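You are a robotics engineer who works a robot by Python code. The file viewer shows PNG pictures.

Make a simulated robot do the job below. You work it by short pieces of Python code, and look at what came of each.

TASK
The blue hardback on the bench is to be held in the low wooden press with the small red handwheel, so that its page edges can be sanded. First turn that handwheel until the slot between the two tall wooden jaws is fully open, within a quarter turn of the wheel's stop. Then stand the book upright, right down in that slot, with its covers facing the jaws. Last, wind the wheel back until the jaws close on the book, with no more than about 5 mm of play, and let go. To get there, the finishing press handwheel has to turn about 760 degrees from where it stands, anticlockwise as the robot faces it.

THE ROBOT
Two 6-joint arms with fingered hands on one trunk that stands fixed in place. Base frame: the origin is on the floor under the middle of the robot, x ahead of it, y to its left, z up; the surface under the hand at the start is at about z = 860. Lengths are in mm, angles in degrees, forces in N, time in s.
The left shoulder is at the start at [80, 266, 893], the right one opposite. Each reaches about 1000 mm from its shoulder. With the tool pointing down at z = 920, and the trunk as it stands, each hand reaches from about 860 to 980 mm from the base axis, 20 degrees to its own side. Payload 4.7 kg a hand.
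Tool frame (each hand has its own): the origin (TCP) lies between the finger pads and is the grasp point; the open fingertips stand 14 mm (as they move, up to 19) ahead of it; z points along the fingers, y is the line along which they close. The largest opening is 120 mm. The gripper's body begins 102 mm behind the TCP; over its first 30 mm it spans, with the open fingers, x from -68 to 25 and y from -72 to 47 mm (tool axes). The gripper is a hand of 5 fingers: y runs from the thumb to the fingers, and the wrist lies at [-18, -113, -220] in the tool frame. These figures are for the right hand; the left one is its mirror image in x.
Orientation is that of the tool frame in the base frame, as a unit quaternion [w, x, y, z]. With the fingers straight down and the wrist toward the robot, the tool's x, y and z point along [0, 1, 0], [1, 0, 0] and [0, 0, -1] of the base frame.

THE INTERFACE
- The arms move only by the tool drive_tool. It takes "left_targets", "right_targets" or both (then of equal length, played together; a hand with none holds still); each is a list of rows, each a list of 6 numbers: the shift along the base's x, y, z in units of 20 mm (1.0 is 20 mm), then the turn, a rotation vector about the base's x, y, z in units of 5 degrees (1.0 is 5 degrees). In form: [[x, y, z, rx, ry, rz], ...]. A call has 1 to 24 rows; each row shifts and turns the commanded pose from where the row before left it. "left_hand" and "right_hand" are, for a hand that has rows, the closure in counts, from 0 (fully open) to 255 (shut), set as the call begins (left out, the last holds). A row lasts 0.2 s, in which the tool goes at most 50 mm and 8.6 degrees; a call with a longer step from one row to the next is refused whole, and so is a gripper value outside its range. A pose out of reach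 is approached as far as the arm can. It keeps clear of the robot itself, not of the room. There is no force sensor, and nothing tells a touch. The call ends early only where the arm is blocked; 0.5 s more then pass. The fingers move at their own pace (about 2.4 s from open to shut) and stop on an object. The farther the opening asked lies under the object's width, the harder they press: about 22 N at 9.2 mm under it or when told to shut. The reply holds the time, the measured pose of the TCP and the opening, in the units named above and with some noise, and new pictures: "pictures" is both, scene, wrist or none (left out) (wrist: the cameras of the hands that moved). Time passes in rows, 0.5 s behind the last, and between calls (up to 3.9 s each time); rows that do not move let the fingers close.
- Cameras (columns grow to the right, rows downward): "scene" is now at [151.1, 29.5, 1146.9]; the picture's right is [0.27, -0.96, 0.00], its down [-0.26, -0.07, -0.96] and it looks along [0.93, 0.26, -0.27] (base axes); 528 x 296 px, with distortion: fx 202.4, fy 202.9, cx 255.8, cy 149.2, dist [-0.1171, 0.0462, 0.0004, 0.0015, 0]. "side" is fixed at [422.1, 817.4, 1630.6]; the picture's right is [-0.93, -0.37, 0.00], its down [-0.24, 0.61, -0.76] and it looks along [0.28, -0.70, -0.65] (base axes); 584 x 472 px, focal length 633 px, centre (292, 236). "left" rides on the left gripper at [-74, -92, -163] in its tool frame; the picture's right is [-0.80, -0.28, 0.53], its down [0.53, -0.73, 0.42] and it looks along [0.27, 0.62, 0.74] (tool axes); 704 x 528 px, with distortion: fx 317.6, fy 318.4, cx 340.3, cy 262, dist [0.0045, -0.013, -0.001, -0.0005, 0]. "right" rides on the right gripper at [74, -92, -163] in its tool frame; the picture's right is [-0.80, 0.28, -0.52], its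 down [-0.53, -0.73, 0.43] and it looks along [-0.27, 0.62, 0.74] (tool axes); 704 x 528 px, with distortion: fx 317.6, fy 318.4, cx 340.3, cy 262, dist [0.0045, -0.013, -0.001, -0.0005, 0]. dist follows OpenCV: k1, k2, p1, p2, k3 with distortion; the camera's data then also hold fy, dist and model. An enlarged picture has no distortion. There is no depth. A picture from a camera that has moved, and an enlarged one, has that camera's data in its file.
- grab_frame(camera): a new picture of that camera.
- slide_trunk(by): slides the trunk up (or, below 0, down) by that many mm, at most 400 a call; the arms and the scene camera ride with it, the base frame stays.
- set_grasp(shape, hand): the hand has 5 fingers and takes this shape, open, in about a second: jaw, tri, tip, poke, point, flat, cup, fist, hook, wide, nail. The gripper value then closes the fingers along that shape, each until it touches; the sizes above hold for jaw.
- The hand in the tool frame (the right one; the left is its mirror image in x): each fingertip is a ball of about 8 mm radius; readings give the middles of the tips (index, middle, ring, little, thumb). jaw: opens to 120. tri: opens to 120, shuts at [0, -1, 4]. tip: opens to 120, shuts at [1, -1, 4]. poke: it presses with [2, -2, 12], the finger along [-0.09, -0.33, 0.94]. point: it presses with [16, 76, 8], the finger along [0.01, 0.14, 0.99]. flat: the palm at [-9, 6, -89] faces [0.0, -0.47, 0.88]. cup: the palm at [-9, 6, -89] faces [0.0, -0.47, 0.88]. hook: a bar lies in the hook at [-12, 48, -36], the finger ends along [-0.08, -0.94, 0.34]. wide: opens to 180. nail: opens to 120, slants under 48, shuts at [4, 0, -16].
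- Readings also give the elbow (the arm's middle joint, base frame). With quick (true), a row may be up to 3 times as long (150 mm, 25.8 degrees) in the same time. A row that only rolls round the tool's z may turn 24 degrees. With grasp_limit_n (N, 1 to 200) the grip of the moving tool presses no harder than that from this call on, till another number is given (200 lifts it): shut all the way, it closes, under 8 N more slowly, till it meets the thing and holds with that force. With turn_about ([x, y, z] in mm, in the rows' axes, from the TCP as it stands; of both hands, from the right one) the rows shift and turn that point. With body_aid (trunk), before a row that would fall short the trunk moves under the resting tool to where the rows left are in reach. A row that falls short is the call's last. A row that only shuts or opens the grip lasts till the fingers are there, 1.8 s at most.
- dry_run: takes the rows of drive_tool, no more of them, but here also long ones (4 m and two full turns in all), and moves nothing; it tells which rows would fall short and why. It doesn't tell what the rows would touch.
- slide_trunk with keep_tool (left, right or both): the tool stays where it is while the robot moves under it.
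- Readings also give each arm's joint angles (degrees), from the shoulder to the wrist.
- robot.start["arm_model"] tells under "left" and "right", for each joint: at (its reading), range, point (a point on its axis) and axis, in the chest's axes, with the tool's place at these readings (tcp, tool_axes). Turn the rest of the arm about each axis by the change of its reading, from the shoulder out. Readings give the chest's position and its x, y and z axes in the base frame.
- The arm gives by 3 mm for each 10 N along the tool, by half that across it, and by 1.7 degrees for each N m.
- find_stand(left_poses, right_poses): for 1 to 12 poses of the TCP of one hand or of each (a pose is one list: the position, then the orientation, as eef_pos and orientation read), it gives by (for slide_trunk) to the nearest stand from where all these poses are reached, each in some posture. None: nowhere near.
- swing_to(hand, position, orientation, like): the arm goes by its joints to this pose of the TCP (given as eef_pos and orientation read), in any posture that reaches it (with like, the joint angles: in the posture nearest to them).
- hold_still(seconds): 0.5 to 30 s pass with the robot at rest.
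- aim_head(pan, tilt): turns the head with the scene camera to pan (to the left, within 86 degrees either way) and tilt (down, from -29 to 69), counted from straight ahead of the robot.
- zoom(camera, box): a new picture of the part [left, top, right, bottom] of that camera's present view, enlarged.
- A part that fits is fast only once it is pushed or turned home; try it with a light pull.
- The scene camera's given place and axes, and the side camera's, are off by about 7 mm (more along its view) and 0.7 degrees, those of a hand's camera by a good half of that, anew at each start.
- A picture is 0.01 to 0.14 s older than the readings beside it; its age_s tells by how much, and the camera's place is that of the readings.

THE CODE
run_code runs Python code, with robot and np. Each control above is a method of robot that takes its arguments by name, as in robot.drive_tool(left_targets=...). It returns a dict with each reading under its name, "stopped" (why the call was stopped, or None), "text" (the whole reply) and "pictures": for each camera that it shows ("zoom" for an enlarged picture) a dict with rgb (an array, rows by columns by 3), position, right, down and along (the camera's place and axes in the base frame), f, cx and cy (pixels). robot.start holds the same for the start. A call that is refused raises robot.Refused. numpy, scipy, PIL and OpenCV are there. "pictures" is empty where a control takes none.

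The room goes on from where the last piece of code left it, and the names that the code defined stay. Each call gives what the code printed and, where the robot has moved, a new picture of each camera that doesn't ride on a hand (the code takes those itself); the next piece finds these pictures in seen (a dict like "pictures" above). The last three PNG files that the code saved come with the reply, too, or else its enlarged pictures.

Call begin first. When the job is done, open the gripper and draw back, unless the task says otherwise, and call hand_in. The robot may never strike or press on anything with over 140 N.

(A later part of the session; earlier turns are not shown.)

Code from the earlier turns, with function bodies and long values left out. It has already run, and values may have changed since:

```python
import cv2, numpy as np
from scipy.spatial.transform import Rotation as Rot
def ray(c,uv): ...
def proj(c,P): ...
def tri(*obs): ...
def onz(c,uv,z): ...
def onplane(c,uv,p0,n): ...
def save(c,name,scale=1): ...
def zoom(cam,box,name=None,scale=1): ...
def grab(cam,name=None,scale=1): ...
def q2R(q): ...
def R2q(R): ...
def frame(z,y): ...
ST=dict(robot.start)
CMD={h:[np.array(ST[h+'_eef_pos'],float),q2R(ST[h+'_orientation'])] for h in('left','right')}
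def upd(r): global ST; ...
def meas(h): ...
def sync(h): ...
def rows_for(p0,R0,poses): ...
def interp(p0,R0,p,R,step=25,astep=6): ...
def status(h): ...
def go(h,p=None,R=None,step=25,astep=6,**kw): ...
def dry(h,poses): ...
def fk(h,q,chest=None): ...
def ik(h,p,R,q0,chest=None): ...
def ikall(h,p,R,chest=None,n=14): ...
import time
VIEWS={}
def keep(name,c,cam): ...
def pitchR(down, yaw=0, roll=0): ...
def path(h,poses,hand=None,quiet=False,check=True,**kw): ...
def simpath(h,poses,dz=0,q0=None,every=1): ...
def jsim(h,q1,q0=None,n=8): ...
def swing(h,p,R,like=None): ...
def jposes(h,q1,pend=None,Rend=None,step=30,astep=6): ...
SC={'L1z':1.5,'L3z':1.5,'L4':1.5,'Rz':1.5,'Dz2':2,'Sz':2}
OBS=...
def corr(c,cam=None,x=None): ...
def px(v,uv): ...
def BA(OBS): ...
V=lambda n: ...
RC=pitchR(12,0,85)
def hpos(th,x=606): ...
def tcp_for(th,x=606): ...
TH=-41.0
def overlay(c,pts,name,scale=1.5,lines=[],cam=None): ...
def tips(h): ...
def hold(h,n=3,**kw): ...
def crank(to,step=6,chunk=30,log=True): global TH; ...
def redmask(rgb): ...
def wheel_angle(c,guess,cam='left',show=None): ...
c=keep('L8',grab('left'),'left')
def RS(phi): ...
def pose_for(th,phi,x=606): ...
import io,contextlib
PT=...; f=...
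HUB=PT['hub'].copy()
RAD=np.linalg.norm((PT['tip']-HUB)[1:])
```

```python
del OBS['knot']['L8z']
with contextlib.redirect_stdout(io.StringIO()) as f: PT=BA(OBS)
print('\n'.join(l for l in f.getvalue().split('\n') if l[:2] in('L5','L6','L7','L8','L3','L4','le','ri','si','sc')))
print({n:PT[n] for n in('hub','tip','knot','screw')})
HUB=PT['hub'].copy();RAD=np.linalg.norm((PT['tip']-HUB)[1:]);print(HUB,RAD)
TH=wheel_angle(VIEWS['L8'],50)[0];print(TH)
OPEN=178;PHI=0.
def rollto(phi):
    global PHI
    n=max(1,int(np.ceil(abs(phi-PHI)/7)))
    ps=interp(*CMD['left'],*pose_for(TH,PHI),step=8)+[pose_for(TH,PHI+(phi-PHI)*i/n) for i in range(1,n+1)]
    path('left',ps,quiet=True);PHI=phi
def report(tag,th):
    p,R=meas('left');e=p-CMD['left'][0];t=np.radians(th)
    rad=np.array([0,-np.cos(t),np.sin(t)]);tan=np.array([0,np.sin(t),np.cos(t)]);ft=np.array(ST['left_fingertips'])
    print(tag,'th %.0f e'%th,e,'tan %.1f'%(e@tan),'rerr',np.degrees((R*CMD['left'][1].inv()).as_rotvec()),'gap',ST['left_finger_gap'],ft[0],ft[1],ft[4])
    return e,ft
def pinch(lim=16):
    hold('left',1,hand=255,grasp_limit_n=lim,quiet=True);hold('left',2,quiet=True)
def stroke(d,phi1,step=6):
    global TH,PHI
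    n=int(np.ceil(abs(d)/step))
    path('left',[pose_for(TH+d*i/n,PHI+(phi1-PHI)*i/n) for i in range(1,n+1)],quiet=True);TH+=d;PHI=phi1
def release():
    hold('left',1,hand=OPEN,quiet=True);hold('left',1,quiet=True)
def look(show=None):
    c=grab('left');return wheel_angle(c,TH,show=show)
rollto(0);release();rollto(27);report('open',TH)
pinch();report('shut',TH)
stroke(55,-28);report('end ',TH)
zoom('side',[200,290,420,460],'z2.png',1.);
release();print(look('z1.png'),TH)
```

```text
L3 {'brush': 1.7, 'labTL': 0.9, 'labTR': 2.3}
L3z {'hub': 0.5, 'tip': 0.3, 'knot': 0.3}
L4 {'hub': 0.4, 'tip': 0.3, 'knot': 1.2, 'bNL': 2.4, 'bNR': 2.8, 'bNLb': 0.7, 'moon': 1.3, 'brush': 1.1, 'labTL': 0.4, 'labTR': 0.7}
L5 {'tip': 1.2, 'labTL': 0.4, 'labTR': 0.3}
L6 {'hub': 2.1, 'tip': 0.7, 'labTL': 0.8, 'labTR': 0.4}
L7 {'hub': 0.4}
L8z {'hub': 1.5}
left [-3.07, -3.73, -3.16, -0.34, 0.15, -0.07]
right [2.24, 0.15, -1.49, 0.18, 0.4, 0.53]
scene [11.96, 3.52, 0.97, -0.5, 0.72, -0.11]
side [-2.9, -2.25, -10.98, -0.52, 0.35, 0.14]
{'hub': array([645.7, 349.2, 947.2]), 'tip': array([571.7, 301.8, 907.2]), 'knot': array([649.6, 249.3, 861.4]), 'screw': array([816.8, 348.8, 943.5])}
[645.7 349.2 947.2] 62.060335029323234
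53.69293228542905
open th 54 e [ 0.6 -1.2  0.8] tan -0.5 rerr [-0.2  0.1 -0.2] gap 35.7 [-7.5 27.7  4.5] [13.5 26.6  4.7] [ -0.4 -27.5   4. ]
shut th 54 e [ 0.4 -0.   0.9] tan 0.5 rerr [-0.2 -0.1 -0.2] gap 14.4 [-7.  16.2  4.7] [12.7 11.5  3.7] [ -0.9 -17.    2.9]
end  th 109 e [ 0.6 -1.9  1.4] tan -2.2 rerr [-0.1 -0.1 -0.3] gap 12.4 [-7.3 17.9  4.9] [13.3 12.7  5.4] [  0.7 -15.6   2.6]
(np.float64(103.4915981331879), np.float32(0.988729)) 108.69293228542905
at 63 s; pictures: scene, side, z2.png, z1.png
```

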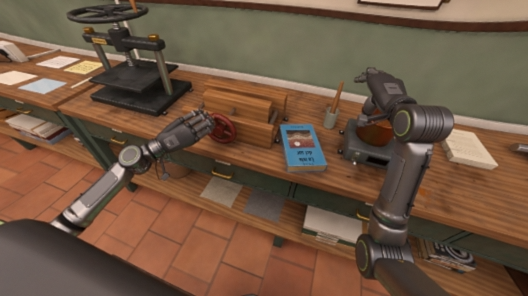

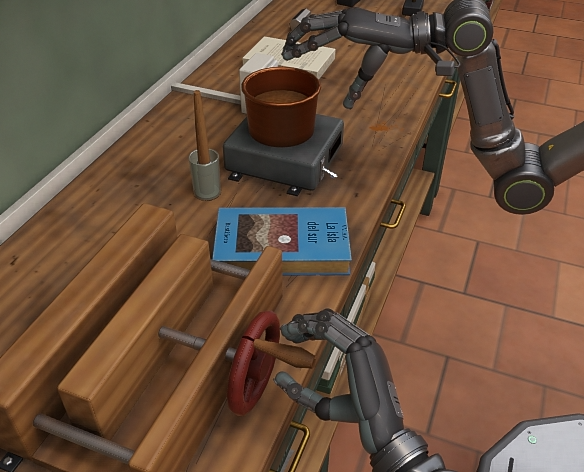

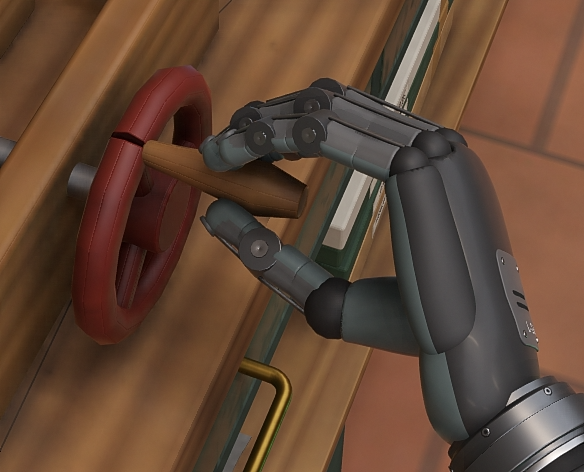

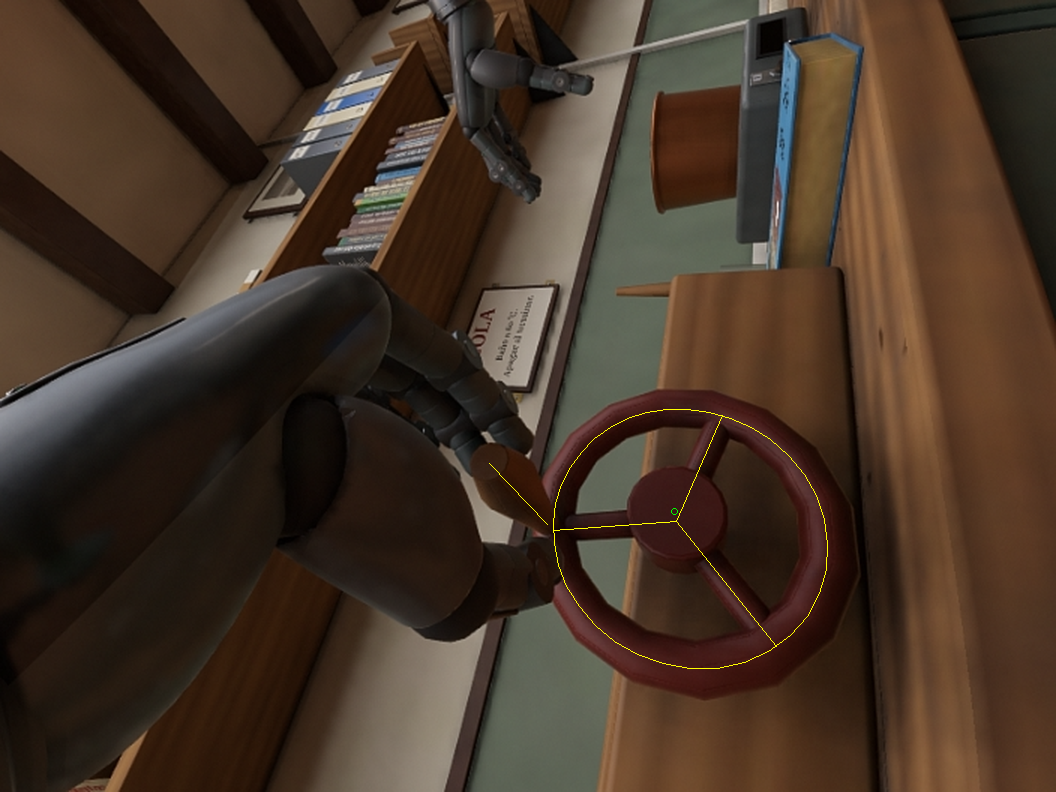

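```python
TH=103.5
def cycle(d,phi0,phi1,show=None,tol=12):
    global TH
    rollto(phi0);pinch();e,ft=report(' shut',TH)
    if not(8<ST['left_finger_gap']<22): release();raise RuntimeError('bad pinch')
    stroke(d,phi1);e,ft=report(' end ',TH)
    release();th,s=look(show);print('WHEEL %.1f (cmd %.1f) score %.2f  turned %.0f'%(th,TH,s,th+40.7))
    if abs(th-TH)>tol or s<0.5: raise RuntimeError('lag')
    TH=th
cycle(55,27,-28);cycle(50,25,-25);cycle(247-TH,20,-18);cycle(55,22,-22,'z1.png')
```

```text
shut th 104 e [-0.5 -1.  -0.3] tan -0.9 rerr [ 0.   0.1 -0.1] gap 12.6 [-7.5 15.3  5.8] [12.9 12.2  4.7] [ -0.4 -19.4   2.8]
 end  th 158 e [-1.   0.4  0.4] tan -0.3 rerr [-0.2 -0.3 -0.2] gap 11.5 [-7.5 15.3  5.8] [12.9 12.2  4.7] [  0.9 -18.4   2.8]
WHEEL 156.8 (cmd 158.5) score 0.93  turned 198
 shut th 157 e [ 0.2  1.2 -1.5] tan 1.9 rerr [-0.1 -0.  -0.3] gap 15.3 [-8.2 16.1  4.8] [13.2 13.4  4.2] [  0.2 -17.6   3.7]
 end  th 207 e [0.9 2.8 0.4] tan -1.6 rerr [-0.   0.1 -0.2] gap 14.3 [-6.4 15.5  5.1] [13.3 12.4  4.5] [  0.2 -17.6   3.7]
WHEEL 210.7 (cmd 206.8) score 0.40  turned 251
Traceback (most recent call last):
  File "code32", line 11, in <module>
    cycle(55,27,-28);cycle(50,25,-25);cycle(247-TH,20,-18);cycle(55,22,-22,'z1.png')
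                     ~~~~~^^^^^^^^^^^
  File "code32", line 9, in cycle
    if abs(th-TH)>tol or s<0.5: raise RuntimeError('lag')
                                ^^^^^^^^^^^^^^^^^^^^^^^^^
RuntimeError: lag
at 81 s; pictures: scene, side
```

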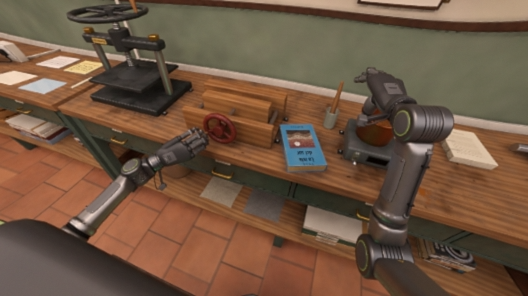

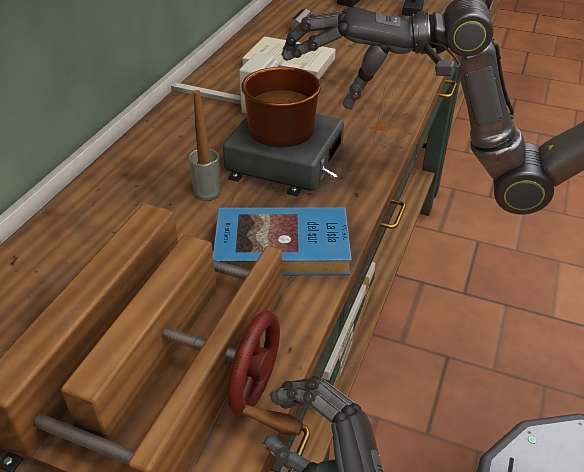

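```python
print(look('z1.png'))
c=zoom('scene',[175,103,265,153]);print(wheel_angle(c,TH,'scene',show='z2.png'))
```

```text
(np.float64(211.6265454295326), np.float32(0.3932469))
(np.float64(206.2140658713169), np.float32(0.9938366))
at 81 s; pictures: z1.png, z2.png
```

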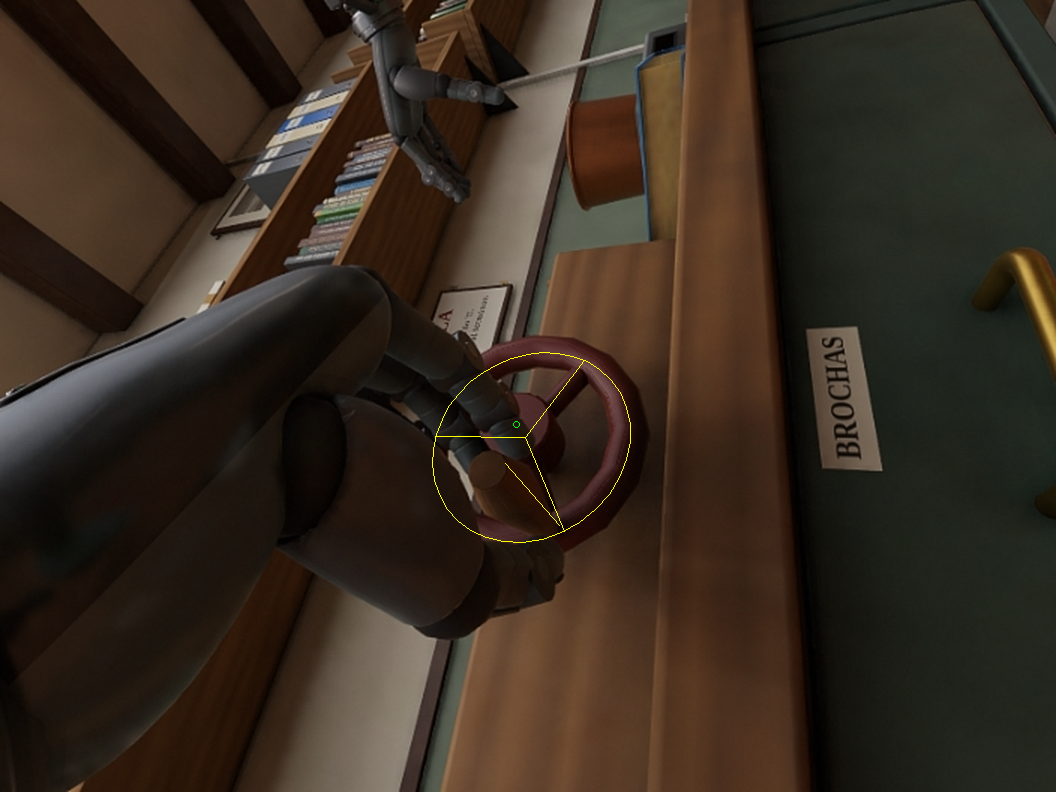

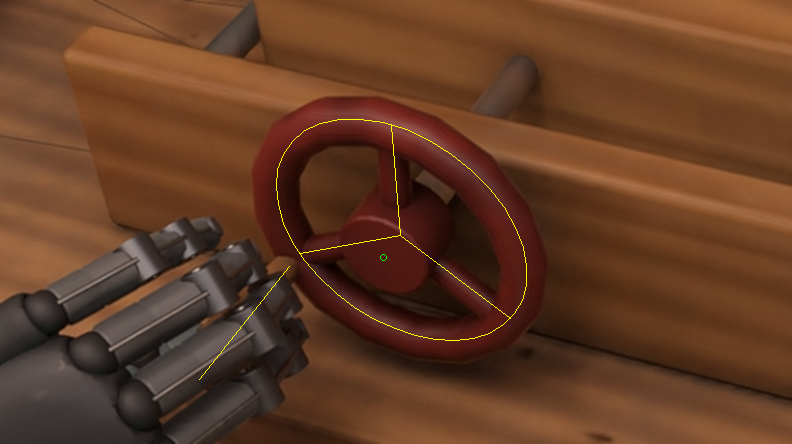

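```python
HUB=np.array([645.7,349.0,946.2])
def look(show=None):
    c=grab('left');a=wheel_angle(c,TH)
    c2=zoom('scene',[175,103,265,153]);b=wheel_angle(c2,TH,'scene')
    if show: wheel_angle(c if a[1]>b[1] else c2,TH,'left' if a[1]>b[1] else 'scene',show=show)
    print('   left %.1f/%.2f scene %.1f/%.2f'%(*a,*b))
    return a if a[1]>b[1] else b
TH=206.2
cycle(245-TH,20,-18);cycle(55,22,-22,'z1.png')
zoom('side',[120,190,420,472],'z2.png',1.5);
```

```text
shut th 206 e [-0.4  2.  -0.3] tan -0.6 rerr [-0.1  0.2 -0.2] gap 13.1 [-7.2 15.3  5.2] [14.  13.9  5. ] [  0.4 -17.9   2.5]
 end  th 245 e [0.4 1.5 1.1] tan -1.9 rerr [-0.2  0.1  0.2] gap 13.1 [-8.1 13.2  4.5] [13.3 13.7  4.5] [  0.4 -17.9   2.5]
   left 275.0/0.07 scene 242.7/1.00
WHEEL 242.7 (cmd 245.0) score 1.00  turned 283
 shut th 243 e [ 1.2  0.3 -0.1] tan -0.2 rerr [-0.2  0.2 -0.3] gap 15.6 [-7.1 15.8  5.2] [13.2 13.9  4.3] [  0.  -17.6   3. ]
 end  th 298 e [ 0.7  2.9 -1.2] tan -3.1 rerr [-0.1  0.   0.2] gap 15.7 [-7.6 14.8  3.9] [15.  11.6  4.2] [ -1.4 -16.9   3.1]
   left 290.1/0.33 scene 297.2/1.00
WHEEL 297.2 (cmd 297.7) score 1.00  turned 338
at 98 s; pictures: scene, side, z1.png, z2.png
```

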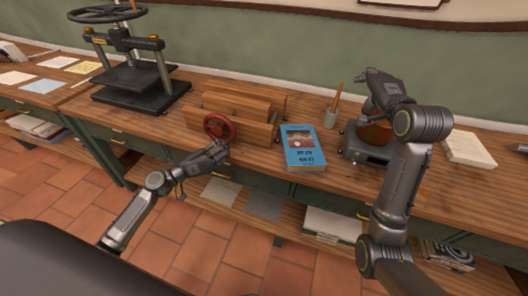

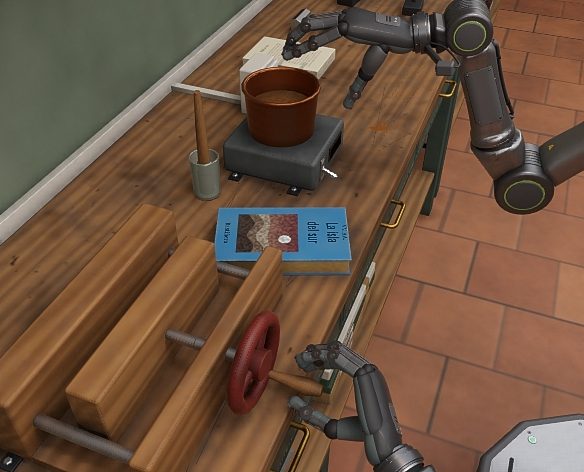

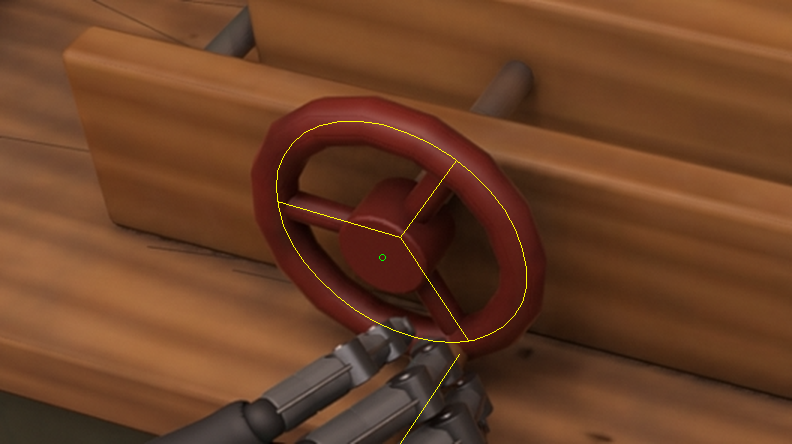

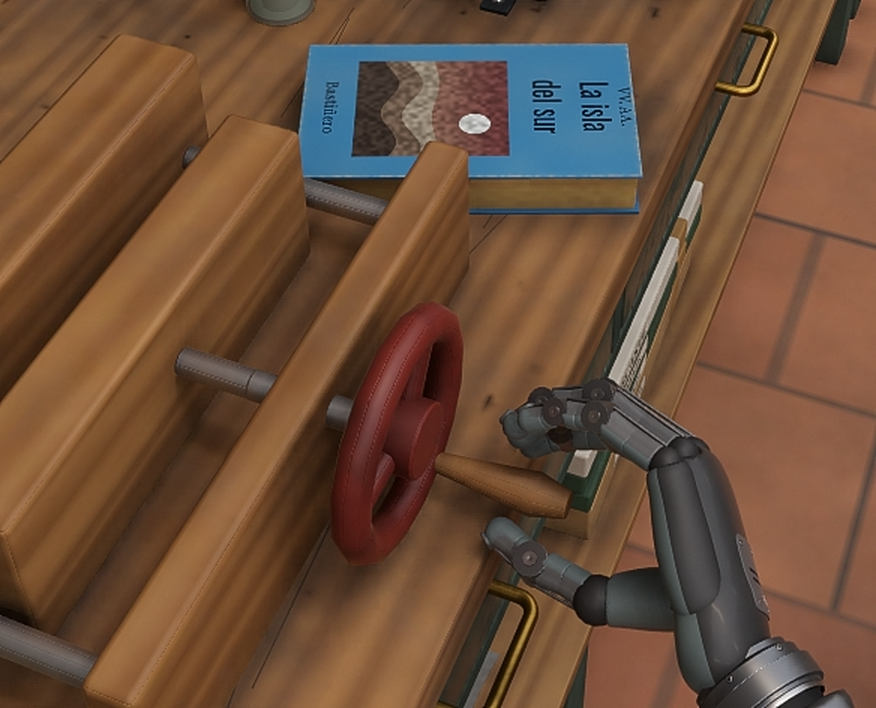

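```python
cycle(52,22,-28);cycle(55,27,-28);cycle(55,27,-28);cycle(55,27,-28);cycle(50,25,-25);cycle(605-TH,20,-20);cycle(55,22,-22,'z1.png')
zoom('side',[120,190,420,472],'z2.png',1.5);
```

```text
shut th 297 e [-0.7  2.  -0.5] tan -2.1 rerr [-0.1  0.1 -0.1] gap 15.2 [-7.8 15.6  5.2] [12.7 12.8  4.2] [  0.1 -18.1   2.3]
 end  th 349 e [ 0.4  2.7 -1.5] tan -1.9 rerr [ 0.   0.2 -0.2] gap 15.1 [-8.1 15.6  5. ] [12.7 12.8  4.2] [  0.1 -18.1   2.3]
   left 344.7/0.67 scene 349.1/0.94
WHEEL 349.1 (cmd 349.2) score 0.94  turned 390
 shut th 349 e [-0.7  1.1  2.1] tan 1.9 rerr [-0.3 -0.1  0.2] gap 12.0 [-7.9 17.9  5.7] [13.7 11.   3.6] [ -0.7 -16.2   3.9]
 end  th 404 e [ 0.6  2.3 -1.1] tan 0.8 rerr [ 0.1  0.1 -0.1] gap 11.9 [-6.8 18.3  4.8] [13.7 11.   3.6] [ -0.7 -16.2   3.9]
   left 400.0/1.00 scene 404.0/0.24
WHEEL 400.0 (cmd 404.1) score 1.00  turned 441
 shut th 400 e [-0.2  1.3 -1.6] tan -0.3 rerr [-0.3  0.1 -0.1] gap 10.8 [-7.7 14.   6. ] [14.2 14.   4.7] [ -0.3 -17.4   3.5]
 end  th 455 e [ 0.3  0.4 -0.8] tan 0.4 rerr [-0.1 -0.1 -0.1] gap 10.0 [-7.7 14.   6. ] [12.9 13.9  4.9] [ -0.3 -17.4   3.5]
   left 453.9/0.97 scene 451.7/0.64
WHEEL 453.9 (cmd 455.0) score 0.97  turned 495
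 shut th 454 e [-1.6  2.  -0.8] tan 2.0 rerr [-0.1  0.3 -0.2] gap 17.1 [-6.4 16.6  4.2] [12.7 14.7  3.9] [  0.1 -17.5   3. ]
 end  th 509 e [0.3 1.5 1.4] tan -0.4 rerr [-0.1 -0.3 -0. ] gap 15.5 [-7.  16.8  5.5] [14.4 14.6  4. ] [  0.9 -16.2   3.6]
   left 505.5/0.97 scene 505.7/1.00
WHEEL 505.7 (cmd 508.9) score 1.00  turned 546
 shut th 506 e [ 1.3  0.4 -0.6] tan 0.8 rerr [ 0.   0.2 -0.2] gap 13.3 [-8.1 14.3  4.9] [13.1 14.2  5.1] [ -1.2 -17.3   2.5]
 end  th 556 e [0.2 0.6 0.2] tan -0.4 rerr [ 0.2  0.1 -0.1] gap 12.9 [-6.7 14.3  5.1] [13.1 14.2  5.1] [ -0.3 -17.9   2.6]
   left 554.6/0.54 scene 554.0/0.99
WHEEL 554.0 (cmd 555.7) score 0.99  turned 595
 shut th 554 e [ 0.6  2.  -0.4] tan -0.1 rerr [-0.1  0.1 -0.1] gap 12.4 [-6.7 16.1  6.9] [13.4 15.4  5.7] [ -0.6 -16.8   2.7]
 end  th 605 e [ 0.5  2.7 -0.2] tan -2.3 rerr [-0.6 -0.2 -0. ] gap 12.3 [-7.1 15.1  4.7] [12.6 12.4  3.8] [ -0.4 -18.    3.7]
   left 640.1/0.03 scene 602.4/1.00
WHEEL 602.4 (cmd 605.0) score 1.00  turned 643
 shut th 602 e [1.3 2.7 0.1] tan -2.4 rerr [-0.3  0.1 -0.2] gap 17.8 [-6.7 18.5  3.3] [13.1 14.5  3.7] [ -0.1 -16.8   3.3]
 end  th 657 e [ 1.9  4.5 -1.5] tan -4.7 rerr [ 0. -0. -0.] gap 15.2 [-7.1 16.8  3.5] [13.6 13.1  3.4] [ -2.7 -17.1   2.8]
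   left 655.8/0.32 scene 656.5/1.00
WHEEL 656.5 (cmd 657.4) score 1.00  turned 697
at 160 s; pictures: scene, side, z1.png, z2.png
```

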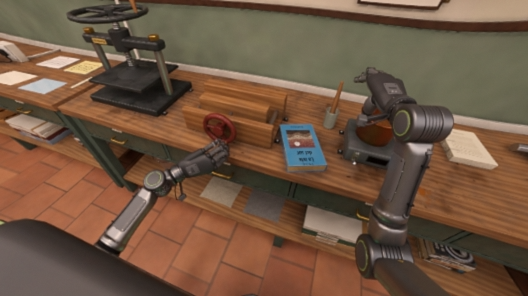

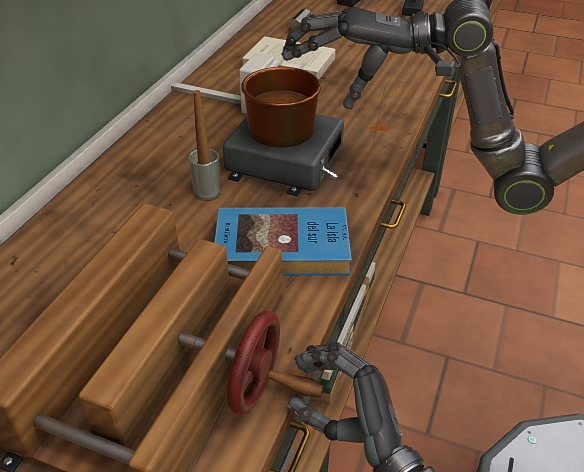

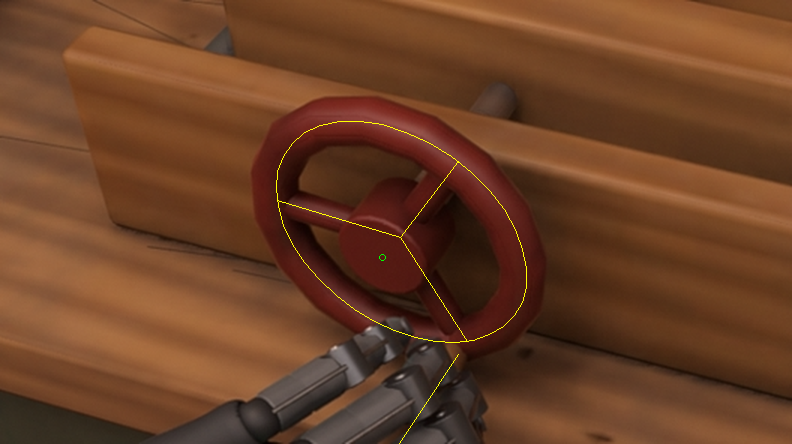

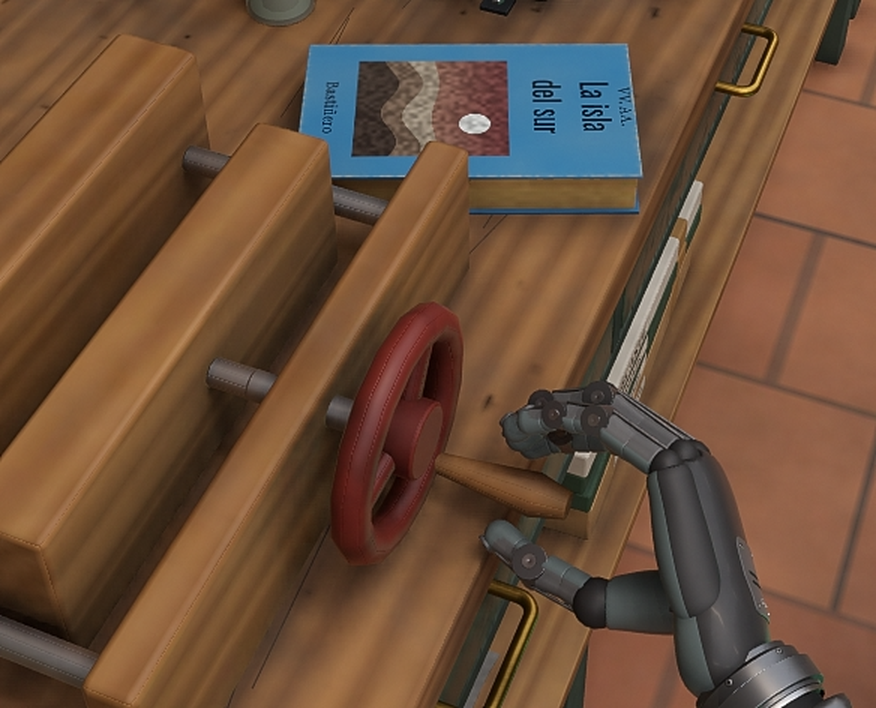

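```python
CMD['left'][0]=CMD['left'][0]+[0.4,1.5,-0.3]
cycle(43,22,-21)
rollto(27);pinch(12);report('shut',TH)
w0=look()[0];t0=TH
for i in range(10):
    stroke(5,PHI-5);e,ft=report('step',TH);w,s=look()
    print('   wheel %.1f turned %.0f lag %.1f'%(w,w+40.7,(TH-t0)-(w-w0)))
    if (TH-t0)-(w-w0)>6.5: print('STOP FOUND');break
look('z1.png');
```

```text
shut th 656 e [-2.2 -0.2  0.4] tan 0.4 rerr [0.1 0.1 0. ] gap 14.0 [-7.2 14.3  4.4] [12.4 13.   5. ] [  0.6 -18.5   2.6]
 end  th 699 e [-1.6  1.3 -0.8] tan -1.2 rerr [0.  0.1 0. ] gap 13.2 [-7.2 14.3  4.4] [12.8 12.2  4.6] [ -0.2 -19.2   3.2]
   left 695.9/0.67 scene 700.0/0.99
WHEEL 700.0 (cmd 699.5) score 0.99  turned 741
shut th 700 e [ 0.4  1.1 -0.2] tan -0.6 rerr [-0.5  0.  -0.3] gap 15.0 [-6.7 17.   4.4] [12.9 11.8  4.5] [ -0.1 -18.1   3.2]
   left 697.9/1.00 scene 698.3/1.00
step th 705 e [-0.7  1.3 -0.5] tan -0.8 rerr [-0.1 -0.  -0.1] gap 14.2 [-6.7 17.   4.4] [12.9 11.8  4.5] [ -0.1 -18.1   3.2]
   left 701.4/1.00 scene 701.6/1.00
   wheel 701.6 turned 742 lag 1.6
step th 710 e [ 0.6  1.4 -2.1] tan -2.3 rerr [ 0.1  0.2 -0.2] gap 14.2 [-6.7 17.   4.4] [13.6 11.3  4. ] [ -0.1 -18.1   3.2]
   left 705.9/1.00 scene 706.2/1.00
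   wheel 706.2 turned 747 lag 2.1
step th 715 e [-0.4  0.8 -0.7] tan -0.7 rerr [ 0.2  0.3 -0.1] gap 14.1 [-6.7 17.   4.4] [13.6 11.3  4. ] [ -0.1 -18.1   3.2]
   left 711.1/1.00 scene 712.0/0.98
   wheel 711.1 turned 752 lag 2.1
step th 720 e [-0.5  0.8 -0.4] tan -0.4 rerr [-0.1 -0.2 -0.1] gap 13.7 [-6.7 17.   4.4] [13.6 11.3  4. ] [ -0.1 -18.1   3.2]
   left 716.5/1.00 scene 719.2/0.87
   wheel 716.5 turned 757 lag 1.8
step th 725 e [ 0.6  2.  -0.9] tan -0.7 rerr [-0.1  0.3 -0.1] gap 13.6 [-6.7 17.   4.4] [13.6 11.3  4. ] [ -1.1 -17.    3.1]
   left 720.4/0.99 scene 719.6/0.70
   wheel 720.4 turned 761 lag 2.9
step th 730 e [-0.2  0.2  2.9] tan 2.9 rerr [-0.3 -0.2 -0.2] gap 13.7 [-7.3  9.9  2.2] [12.7  9.6  1.9] [ 0.8 -4.8 -0.6]
   left 711.0/0.94 scene 711.3/0.67
   wheel 711.0 turned 752 lag 17.3
STOP FOUND
   left 711.0/0.95 scene 711.4/0.67
at 178 s; pictures: scene, side, z1.png
```

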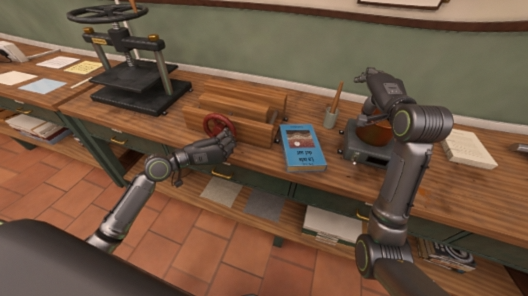

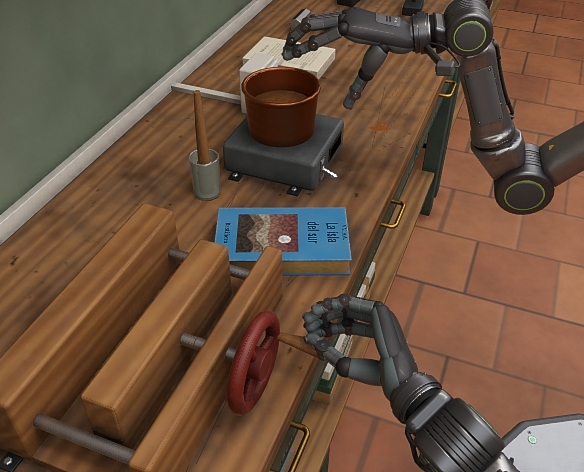

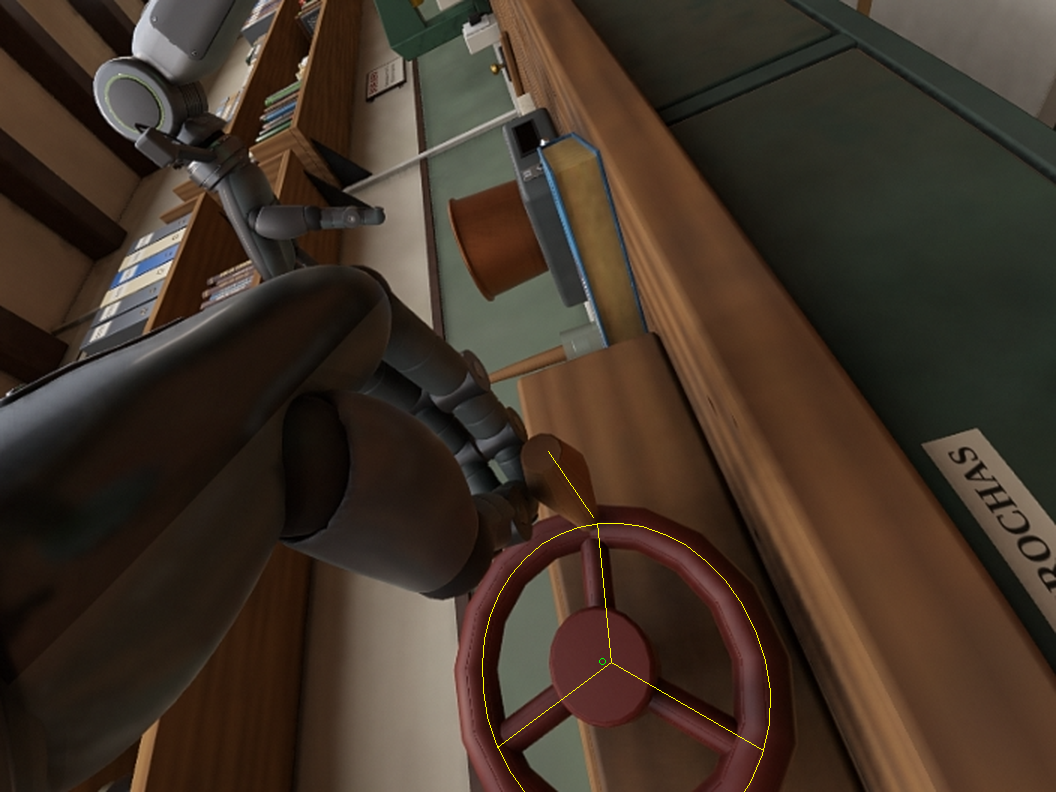

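```python
hold('left',2,hand=130,grasp_limit_n=200)
go('left',CMD['left'][0]+[-80,0,0],step=15)
TH=711.;print(look())
keep('D9',zoom('side',[0,190,340,465],'z1.png',2),'side');SC['D9']=2
keep('S9',zoom('scene',[175,80,345,175],'z2.png',2),'scene');SC['S9']=2
```

```text
left t 179.5 pos [601.  287.9 954.5] err [-0.1  0.3 -1. ] rerr [-0.2  0.1 -0.2] gap 55.6 J [-1.7, 29.8, 0.0, 123.5, 68.5, -37.1, -106.7] elb [88.9, 476.8, 880.9]
left t 181.3 pos [521.8 288.7 957.4] err [0.7 1.1 1.9] rerr [-0.2  0.1 -0.2] gap 55.6 J [-12.1, 32.4, 0.0, 133.3, 67.5, -33.6, -105.0] elb [12.6, 495.6, 893.9]
   left 710.4/0.98 scene 710.7/1.00
(np.float64(710.7497905965228), np.float32(0.9998493))
at 181 s; pictures: scene, side, z1.png, z2.png
```

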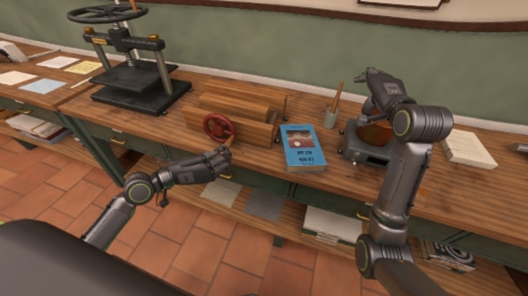

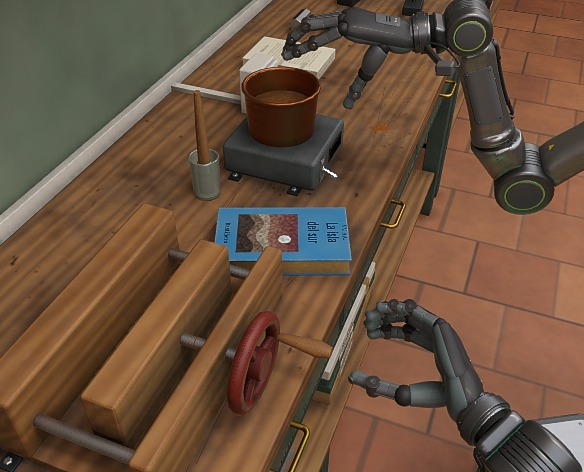

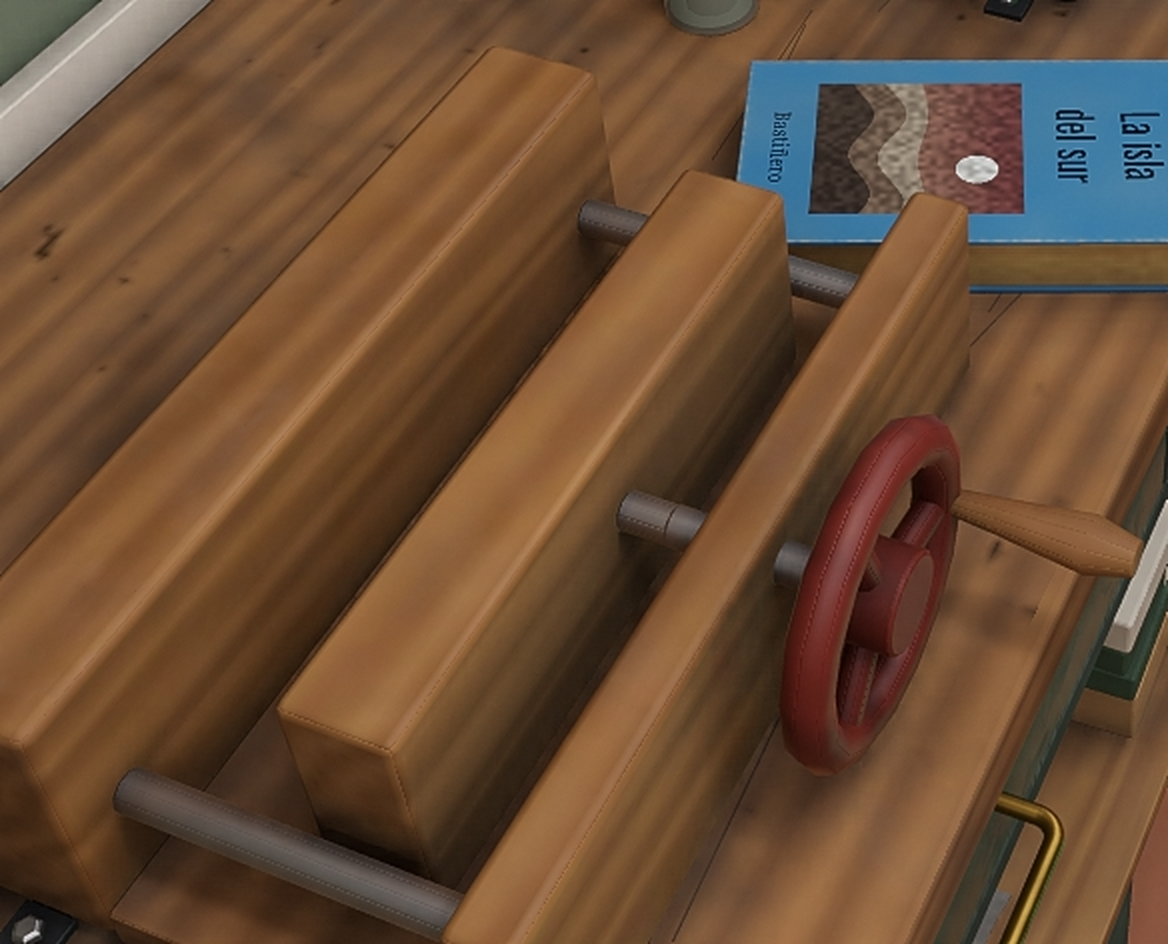

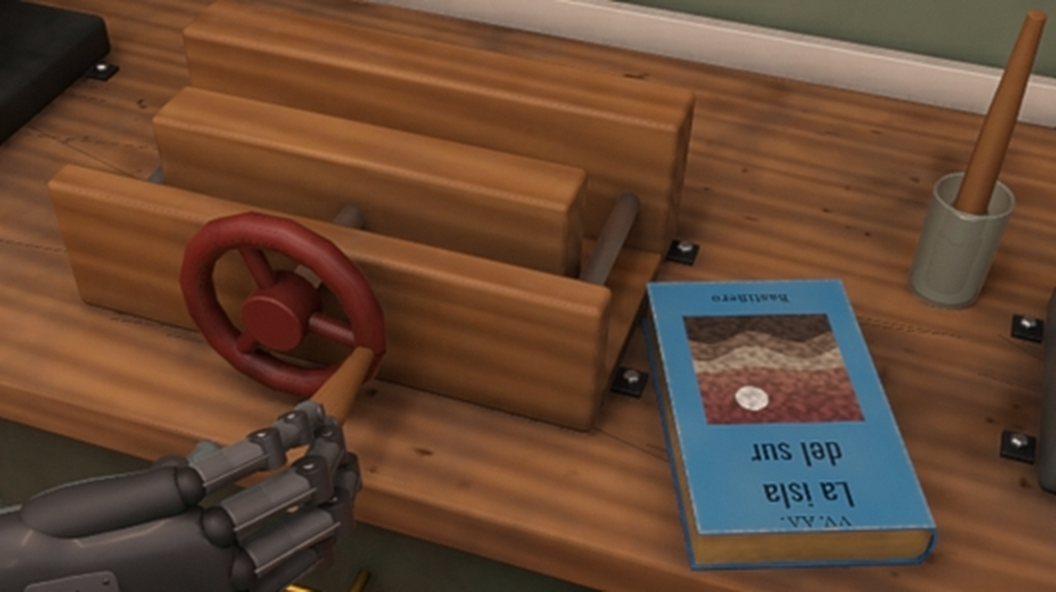

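```python
for n,uv in [('MJ_rb',(689,170)),('MJ_rf',(779,197)),('MJ_lb',(279,712)),('MJ_lf',(390,750)),('BJ_rf',(592,73)),('BJ_lf',(18,743))]:
    print(n,onz(V('D9'),px('D9',uv),989.5))
print('floor corner',onplane(V('D9'),px('D9',(112,912)),[893,0,0],np.array([1,0,0])), tri((V('Rz'),px('Rz',(633,390))),(V('S9'),px('S9',(661,255)))))
for n in('bFL','bFR','bNL','bNR','bNLb'):print(n,PT[n])
def track(h,poses,q0,dz):
    ch=np.array(ST['chest position'])+[0,0,dz];q=q0;ms=[];qs=[]
    for p,R in poses:
        q,e,m=ik(h,np.array(p,float),R,q,ch);ms.append(m if e<1.5 else -e);qs.append(q)
    return np.array(ms),np.array(qs)
BL,BW,BT=237.,143.,36.
def pivot_poses(c,psi,depth=48,angs=range(0,91,10)):
    u=np.array([np.cos(np.radians(psi)),np.sin(np.radians(psi)),0]);piv=np.array([c[0],c[1],860.])+u*BL/2
    p0=np.array([c[0],c[1],860+BT/2])-u*(BL/2-depth);w=np.cross([0,0,1],u)
    return [(piv+Rot.from_rotvec(w*np.radians(a)).apply(p0-piv),pitchR(a,psi)) for a in angs]
np.set_printoptions(precision=0, suppress=True, linewidth=170)
t0=time.time()
for dz in (0,-150):
  ch=np.array(ST['chest position'])+[0,0,dz]
  for psi in (0,-15,-30):
    ps=pivot_poses((645,55),psi)
    for q,m in ikall('left',*ps[-1],ch,3):
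        ms,qs=track('left',ps[::-1],q,dz)
        print(dz,psi,'end',qs[0],'start',qs[-1],'margins',ms[::-1],'J5',qs[::-1,5])
print(time.time()-t0)
np.set_printoptions(precision=1, suppress=True, linewidth=170)
```

```text
MJ_rb [820.  195.  989.5]
MJ_rf [774.4 196.4 989.5]
MJ_lb [820.1 503.2 989.5]
MJ_lf [775.2 502.1 989.5]
BJ_rf [895.  150.3 989.5]
BJ_lf [896.6 546.9 989.5]
floor corner [893.  546.8 879.5] (array([889.5, 149.3, 881.5]), array([0.8, 0.8]))
bFL [832.2 146.3 896.8]
bFR [885.4  14.5 898. ]
bNL [613.2  56.6 896.2]
bNR [667.  -76.3 895.8]
bNLb [613.7  56.7 860.4]
0 0 end [  59.   -4.    0.   83.   -6. -104.   16.] start [ -10.  -23.    0.   87.  150.  -49. -172.] margins [-17. -37. -52. -57. -52. -37. -13.   5.  13.  11.] J5 [ -49.  -37.  -24.  -30.  -50.  -68.  -80.  -91. -100. -104.]
0 -15 end [  60.   -4.    0.   82.    2. -101.    7.] start [  -8.  -17.    0.   89.  145.  -48. -157.] margins [  6.   2.  -6. -12. -10.  -2.   5.  10.  15.  14.] J5 [ -48.  -33.  -28.  -36.  -52.  -67.  -82.  -93.  -99. -101.]
0 -30 end [  60.   -5.    0.   81.   11. -100.   -3.] start [  -3.   -7.    0.   88.  142.  -51. -139.] margins [16. 15. 14. 13. 12. 13. 14. 15. 17. 15.] J5 [ -51.  -37.  -33.  -42.  -57.  -72.  -84.  -93.  -98. -100.]
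-150 0 end [  75.    2.    0.   79.    2. -114.   20.] start [  -7.  -23.    0.  109.  129.  -36. -148.] margins [-50. -62. -65. -58. -41. -16.   5.   4.   0.   1.] J5 [ -36.  -27.  -38.  -61.  -80.  -91. -101. -111. -115. -114.]
-150 -15 end [  75.    2.    0.   78.   11. -111.   12.] start [  -8.  -23.    0.  115.  114.  -34. -125.] margins [ -5. -14. -17. -12.   0.   7.  11.   5.   3.   4.] J5 [ -34.  -31.  -42.  -60.  -77.  -93. -104. -110. -112. -111.]
-150 -30 end [  76.    1.    0.   77.   20. -109.    3.] start [  -2.  -10.    0.  113.  116.  -34. -109.] margins [13. 13. 12.  8.  9. 14. 14.  8.  6.  6.] J5 [ -34.  -32.  -43.  -61.  -78.  -92. -101. -107. -109. -109.]
6.279561519622803
at 181 s; pictures: none, as the robot has not moved
```

```python
def line_y(obs):
    A=[];b=[]
    for v,uv in obs:
        o,d=ray(V(v),px(v,uv));n=np.array([d[2],-d[0]]);n/=np.linalg.norm(n);A.append(n);b.append(n@o[[0,2]])
    x=np.linalg.lstsq(np.array(A),np.array(b),rcond=None)[0];return x,np.array(A)@x-b
print('bottom front edge',line_y([('L4',(912,232)),('L4',(722,785)),('L6',(567,150)),('L6',(905,785)),('L3z',(900,722)),('L1z',(1000,695)),('L5',(582,216)),('L5',(872,785))]))
overlay(VIEWS['R0'],[],'z1.png',1.5,[[[x,y,860] for y in range(-200,300,20)] for x in(600,)])
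np.set_printoptions(precision=0, suppress=True, linewidth=170)
sync('right')
psr=interp(*CMD['right'],[740,-250,1200],CMD['right'][1]);psr+=interp(*psr[-1],[700,-380,1200],pitchR(50,0))
simpath('right',psr,every=3)
u0=np.array([np.cos(np.radians(22.4)),np.sin(np.radians(22.4)),0]);C0=np.mean([PT[n] for n in('bFL','bFR','bNL','bNR')],0);print(C0,np.degrees(np.arctan2(*(PT['bFL']+PT['bFR']-PT['bNL']-PT['bNR'])[1::-1])))
G0=C0-35*u0
ps=interp(*CMD['left'],[540,260,1040],pitchR(20,-10,75));ps+=interp(*ps[-1],[680,100,1080],pitchR(70,-10,60));ps+=interp(*ps[-1],[G0[0],G0[1],1000],pitchR(90,-67.6))
q=simpath('left',ps,every=2)
p2=interp(*ps[-1],[G0[0],G0[1],880],pitchR(90,-67.6));p2+=interp(*p2[-1],[610,65,885],pitchR(90,-115))
simpath('left',p2,q0=q,every=3)
np.set_printoptions(precision=1, suppress=True, linewidth=170)
```

```text
bottom front edge (array([613.5, 816.7]), array([ 0.7,  0. , -2.4,  1.8, -0.5,  0.1, -1. ,  1.4]))
0 [ 738. -125. 1140.] [ 40.   4.   0. 120.   8. -80.   2.] e 0 m 24 elb [ 379. -257.  945.]
3 [ 739. -187. 1170.] [ 42.  17.   0. 121.  18. -82.   9.] e 0 m 23 elb [ 397. -352.  975.]
6 [ 740. -250. 1200.] [ 43.  31.   0. 120.  29. -79.  15.] e 0 m 24 elb [ 393. -444. 1018.]
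9 [ 720. -315. 1200.] [ 39.  39.   0. 123.  28. -79.  25.] e 0 m 21 elb [ 361. -504. 1032.]
12 [ 700. -380. 1200.] [ 35.  49.   0. 126.  27. -79.  34.] e 0 m 18 elb [ 320. -562. 1056.]
[749.  35. 897.] 22.421391700922648
0 [526. 281. 977.] [ -9.  35.   0. 134.  66. -36. -97.] e 0 m 10 elb [ 35. 511. 902.]
2 [ 535.  267. 1019.] [ -3.  41.   0. 137.  66. -40. -83.] e 0 m 7 elb [ 85. 545. 927.]
4 [ 556.  242. 1044.] [  7.  39.   0. 138.  62. -52. -67.] e 0 m 6 elb [156. 536. 929.]
6 [ 587.  207. 1053.] [ 20.  31.   0. 136.  56. -72. -54.] e 0 m 8 elb [248. 474. 919.]
8 [ 618.  171. 1062.] [ 30.  23.   0. 130.  53. -88. -45.] e 0 m 14 elb [325. 408. 932.]
10 [ 649.  136. 1071.] [ 40.  16.   0. 120.  49. -98. -39.] e 0 m 17 elb [383. 349. 961.]
12 [ 680.  100. 1080.] [  48.   12.    0.  108.   47. -104.  -33.] e 0 m 11 elb [425. 303. 999.]
14 [ 695.   69. 1048.] [  50.    7.    0.   99.   43. -105.  -34.] e 0 m 10 elb [ 431.  263. 1003.]
16 [ 710.   38. 1016.] [  53.    3.    0.   88.   39. -105.  -34.] e 0 m 10 elb [ 438.  231. 1014.]
17 [ 717.   22. 1000.] [  54.    2.    0.   81.   38. -104.  -34.] e 0 m 11 elb [ 442.  217. 1023.]
0 [717.  22. 976.] [  52.    1.    0.   81.   37. -102.  -36.] e 0 m 13 elb [ 433.  216. 1011.]
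3 [717.  22. 904.] [ 47.  -1.   0.  77.  34. -96. -42.] e 0 m 19 elb [408. 212. 979.]
6 [690.  33. 881.] [  45.   -0.    0.   77.   39. -100.  -53.] e 0 m 15 elb [398. 221. 967.]
9 [650.  49. 883.] [  44.    1.    0.   79.   46. -110.  -65.] e 0 m 5 elb [395. 230. 963.]
12 [610.  65. 885.] [  41.    2.    0.   82.   54. -115.  -76.] e 27 m 0 elb [383. 246. 949.]
at 181 s; pictures: z1.png
```

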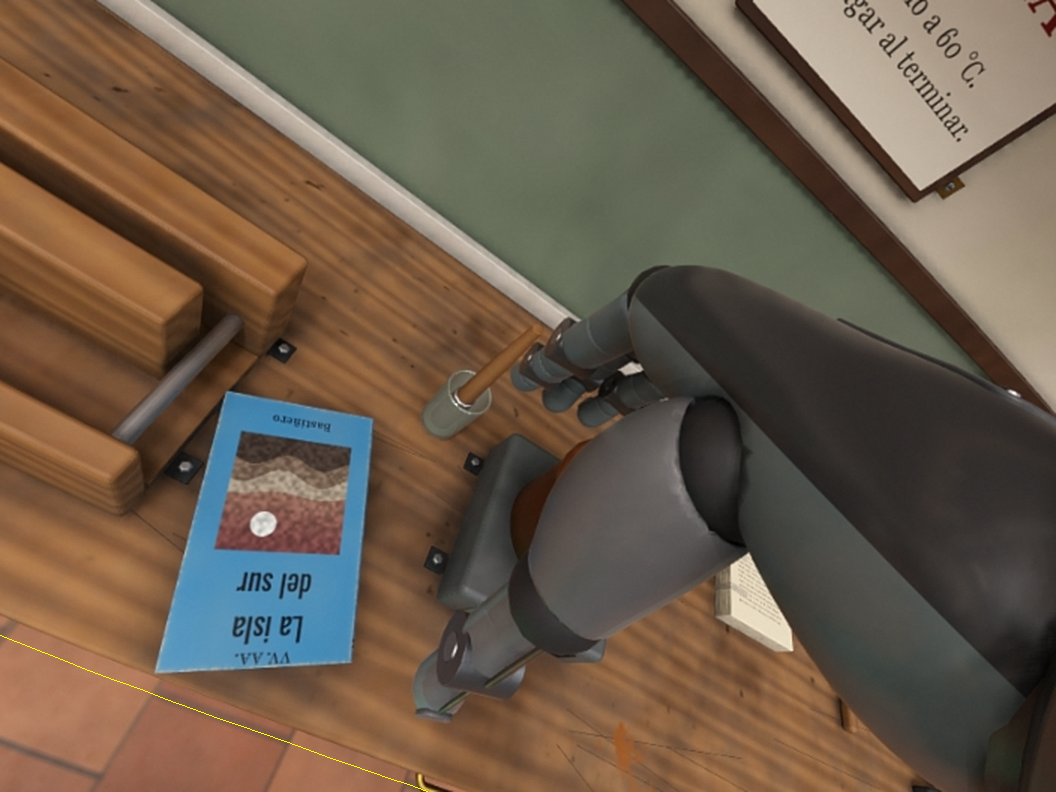

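```python
np.set_printoptions(precision=0, suppress=True, linewidth=190)
PSI=-25.;C1=np.array([655.,50]);u1=np.array([np.cos(np.radians(PSI)),np.sin(np.radians(PSI)),0]);G1=np.r_[C1,0]-35*u1
for dz in (100,180):
    print('dz',dz)
    p2=[(np.array([G0[0],G0[1],1000]),pitchR(90,-67.6))];p2+=interp(*p2[-1],[G0[0],G0[1],880],pitchR(90,-67.6),60);p2+=interp(*p2[-1],[G1[0],G1[1],882],pitchR(90,PSI-90),40,12);p2+=interp(*p2[-1],[G1[0],G1[1],960],pitchR(90,PSI-90),40,12)
    ms,qs=track('left',p2,q,dz);print('slide',ms,qs[-1])
    pv=pivot_poses(C1,PSI,45)
    p3=interp(*p2[-1],[520,110,960],pitchR(45,PSI,55),40,10);p3+=interp(*p3[-1],pv[0][0]-70*u1,pv[0][1],40,10);p3+=interp(*p3[-1],*pv[0],40)
    ms,qs=track('left',p3,qs[-1],dz);print('approach',ms,qs[-1],qs[:,5],qs[:,4])
    ms,qs=track('left',pv,qs[-1],dz);print('pivot',ms,qs[-1],qs[:,5],qs[:,4])
    p4=interp(*pv[-1],pv[-1][0]+[0,0,170],pv[-1][1],60);p4+=interp(*p4[-1],[857,340,1222],pitchR(90,0),70,12);p4+=interp(*p4[-1],[857,340,1072],pitchR(90,0),60)
    ms,qs=track('left',p4,qs[-1],dz);print('carry',ms,qs[-1],qs[:,5],qs[:,3])
np.set_printoptions(precision=1, suppress=True, linewidth=170)
```

```text
dz 100
slide [ 19.  21.  20.  21.  19.  12.   4.   0. -13.] [  43.    1.    0.   76.   49. -115.  -81.]
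approach [ 1.  7. 14. 22. 23. 20. 24. 26. 25. 23. 21. 19. 13. 12. 10.] [   1.   -7.    0.   64.  154.  -65. -159.] [-114. -108. -101.  -93.  -83.  -73.  -63.  -55.  -50.  -49.  -52.  -58.  -65.  -65.  -65.] [ 50.  53.  54.  55.  56.  57.  67.  80.  95. 111. 127. 140. 151. 152. 154.]
pivot [10. 14. 11.  9.  8.  7.  9. 11. 13. 16.] [ 53.  -7.   0.  76.   5. -89.  -4.] [-65. -45. -32. -31. -41. -55. -69. -79. -86. -89.] [154. 138. 109.  66.  34.  17.   8.   4.   3.   5.]
carry [17. 15. 11. 11. 11. 12. 14. 16. 20. 23. 27. 32.] [ 53.  24.   0.  67.  20. -83.   6.] [ -95. -100. -104. -104. -104. -103. -101.  -99.  -95.  -92.  -88.  -83.] [78. 78. 77. 79. 79. 78. 76. 73. 68. 69. 69. 67.]
dz 180
slide [21. 20. 20. 21. 22. 22. 14.  9.  5.] [  40.   -1.    0.   68.   42. -110.  -90.]
approach [ 8. 14. 21. 25. 25. 25. 25. 25. 24. 23. 20. 13.  6.  5.  2.] [  13.   -5.    0.   30.  162.  -85. -169.] [-107. -101.  -94.  -86.  -77.  -67.  -59.  -54.  -52.  -55.  -61.  -70.  -81.  -82.  -85.] [ 45.  48.  51.  53.  57.  61.  74.  89. 106. 122. 136. 148. 158. 159. 162.]
pivot [ 2. 14. 14. 12.  9.  8.  8. 10. 12. 14.] [ 48.  -9.   0.  71.   3. -79.  -6.] [-85. -57. -38. -28. -31. -43. -57. -68. -75. -79.] [162. 150. 130.  93.  50.  25.  11.   5.   2.   3.]
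carry [15. 16. 17. 17. 17. 18. 20. 22. 26. 30. 35. 41.] [ 49.  22.   0.  63.  19. -74.   4.] [-86. -92. -98. -98. -98. -97. -95. -93. -89. -85. -80. -74.] [75. 77. 78. 80. 80. 79. 77. 74. 69. 68. 66. 63.]
at 181 s; pictures: none, as the robot has not moved
```

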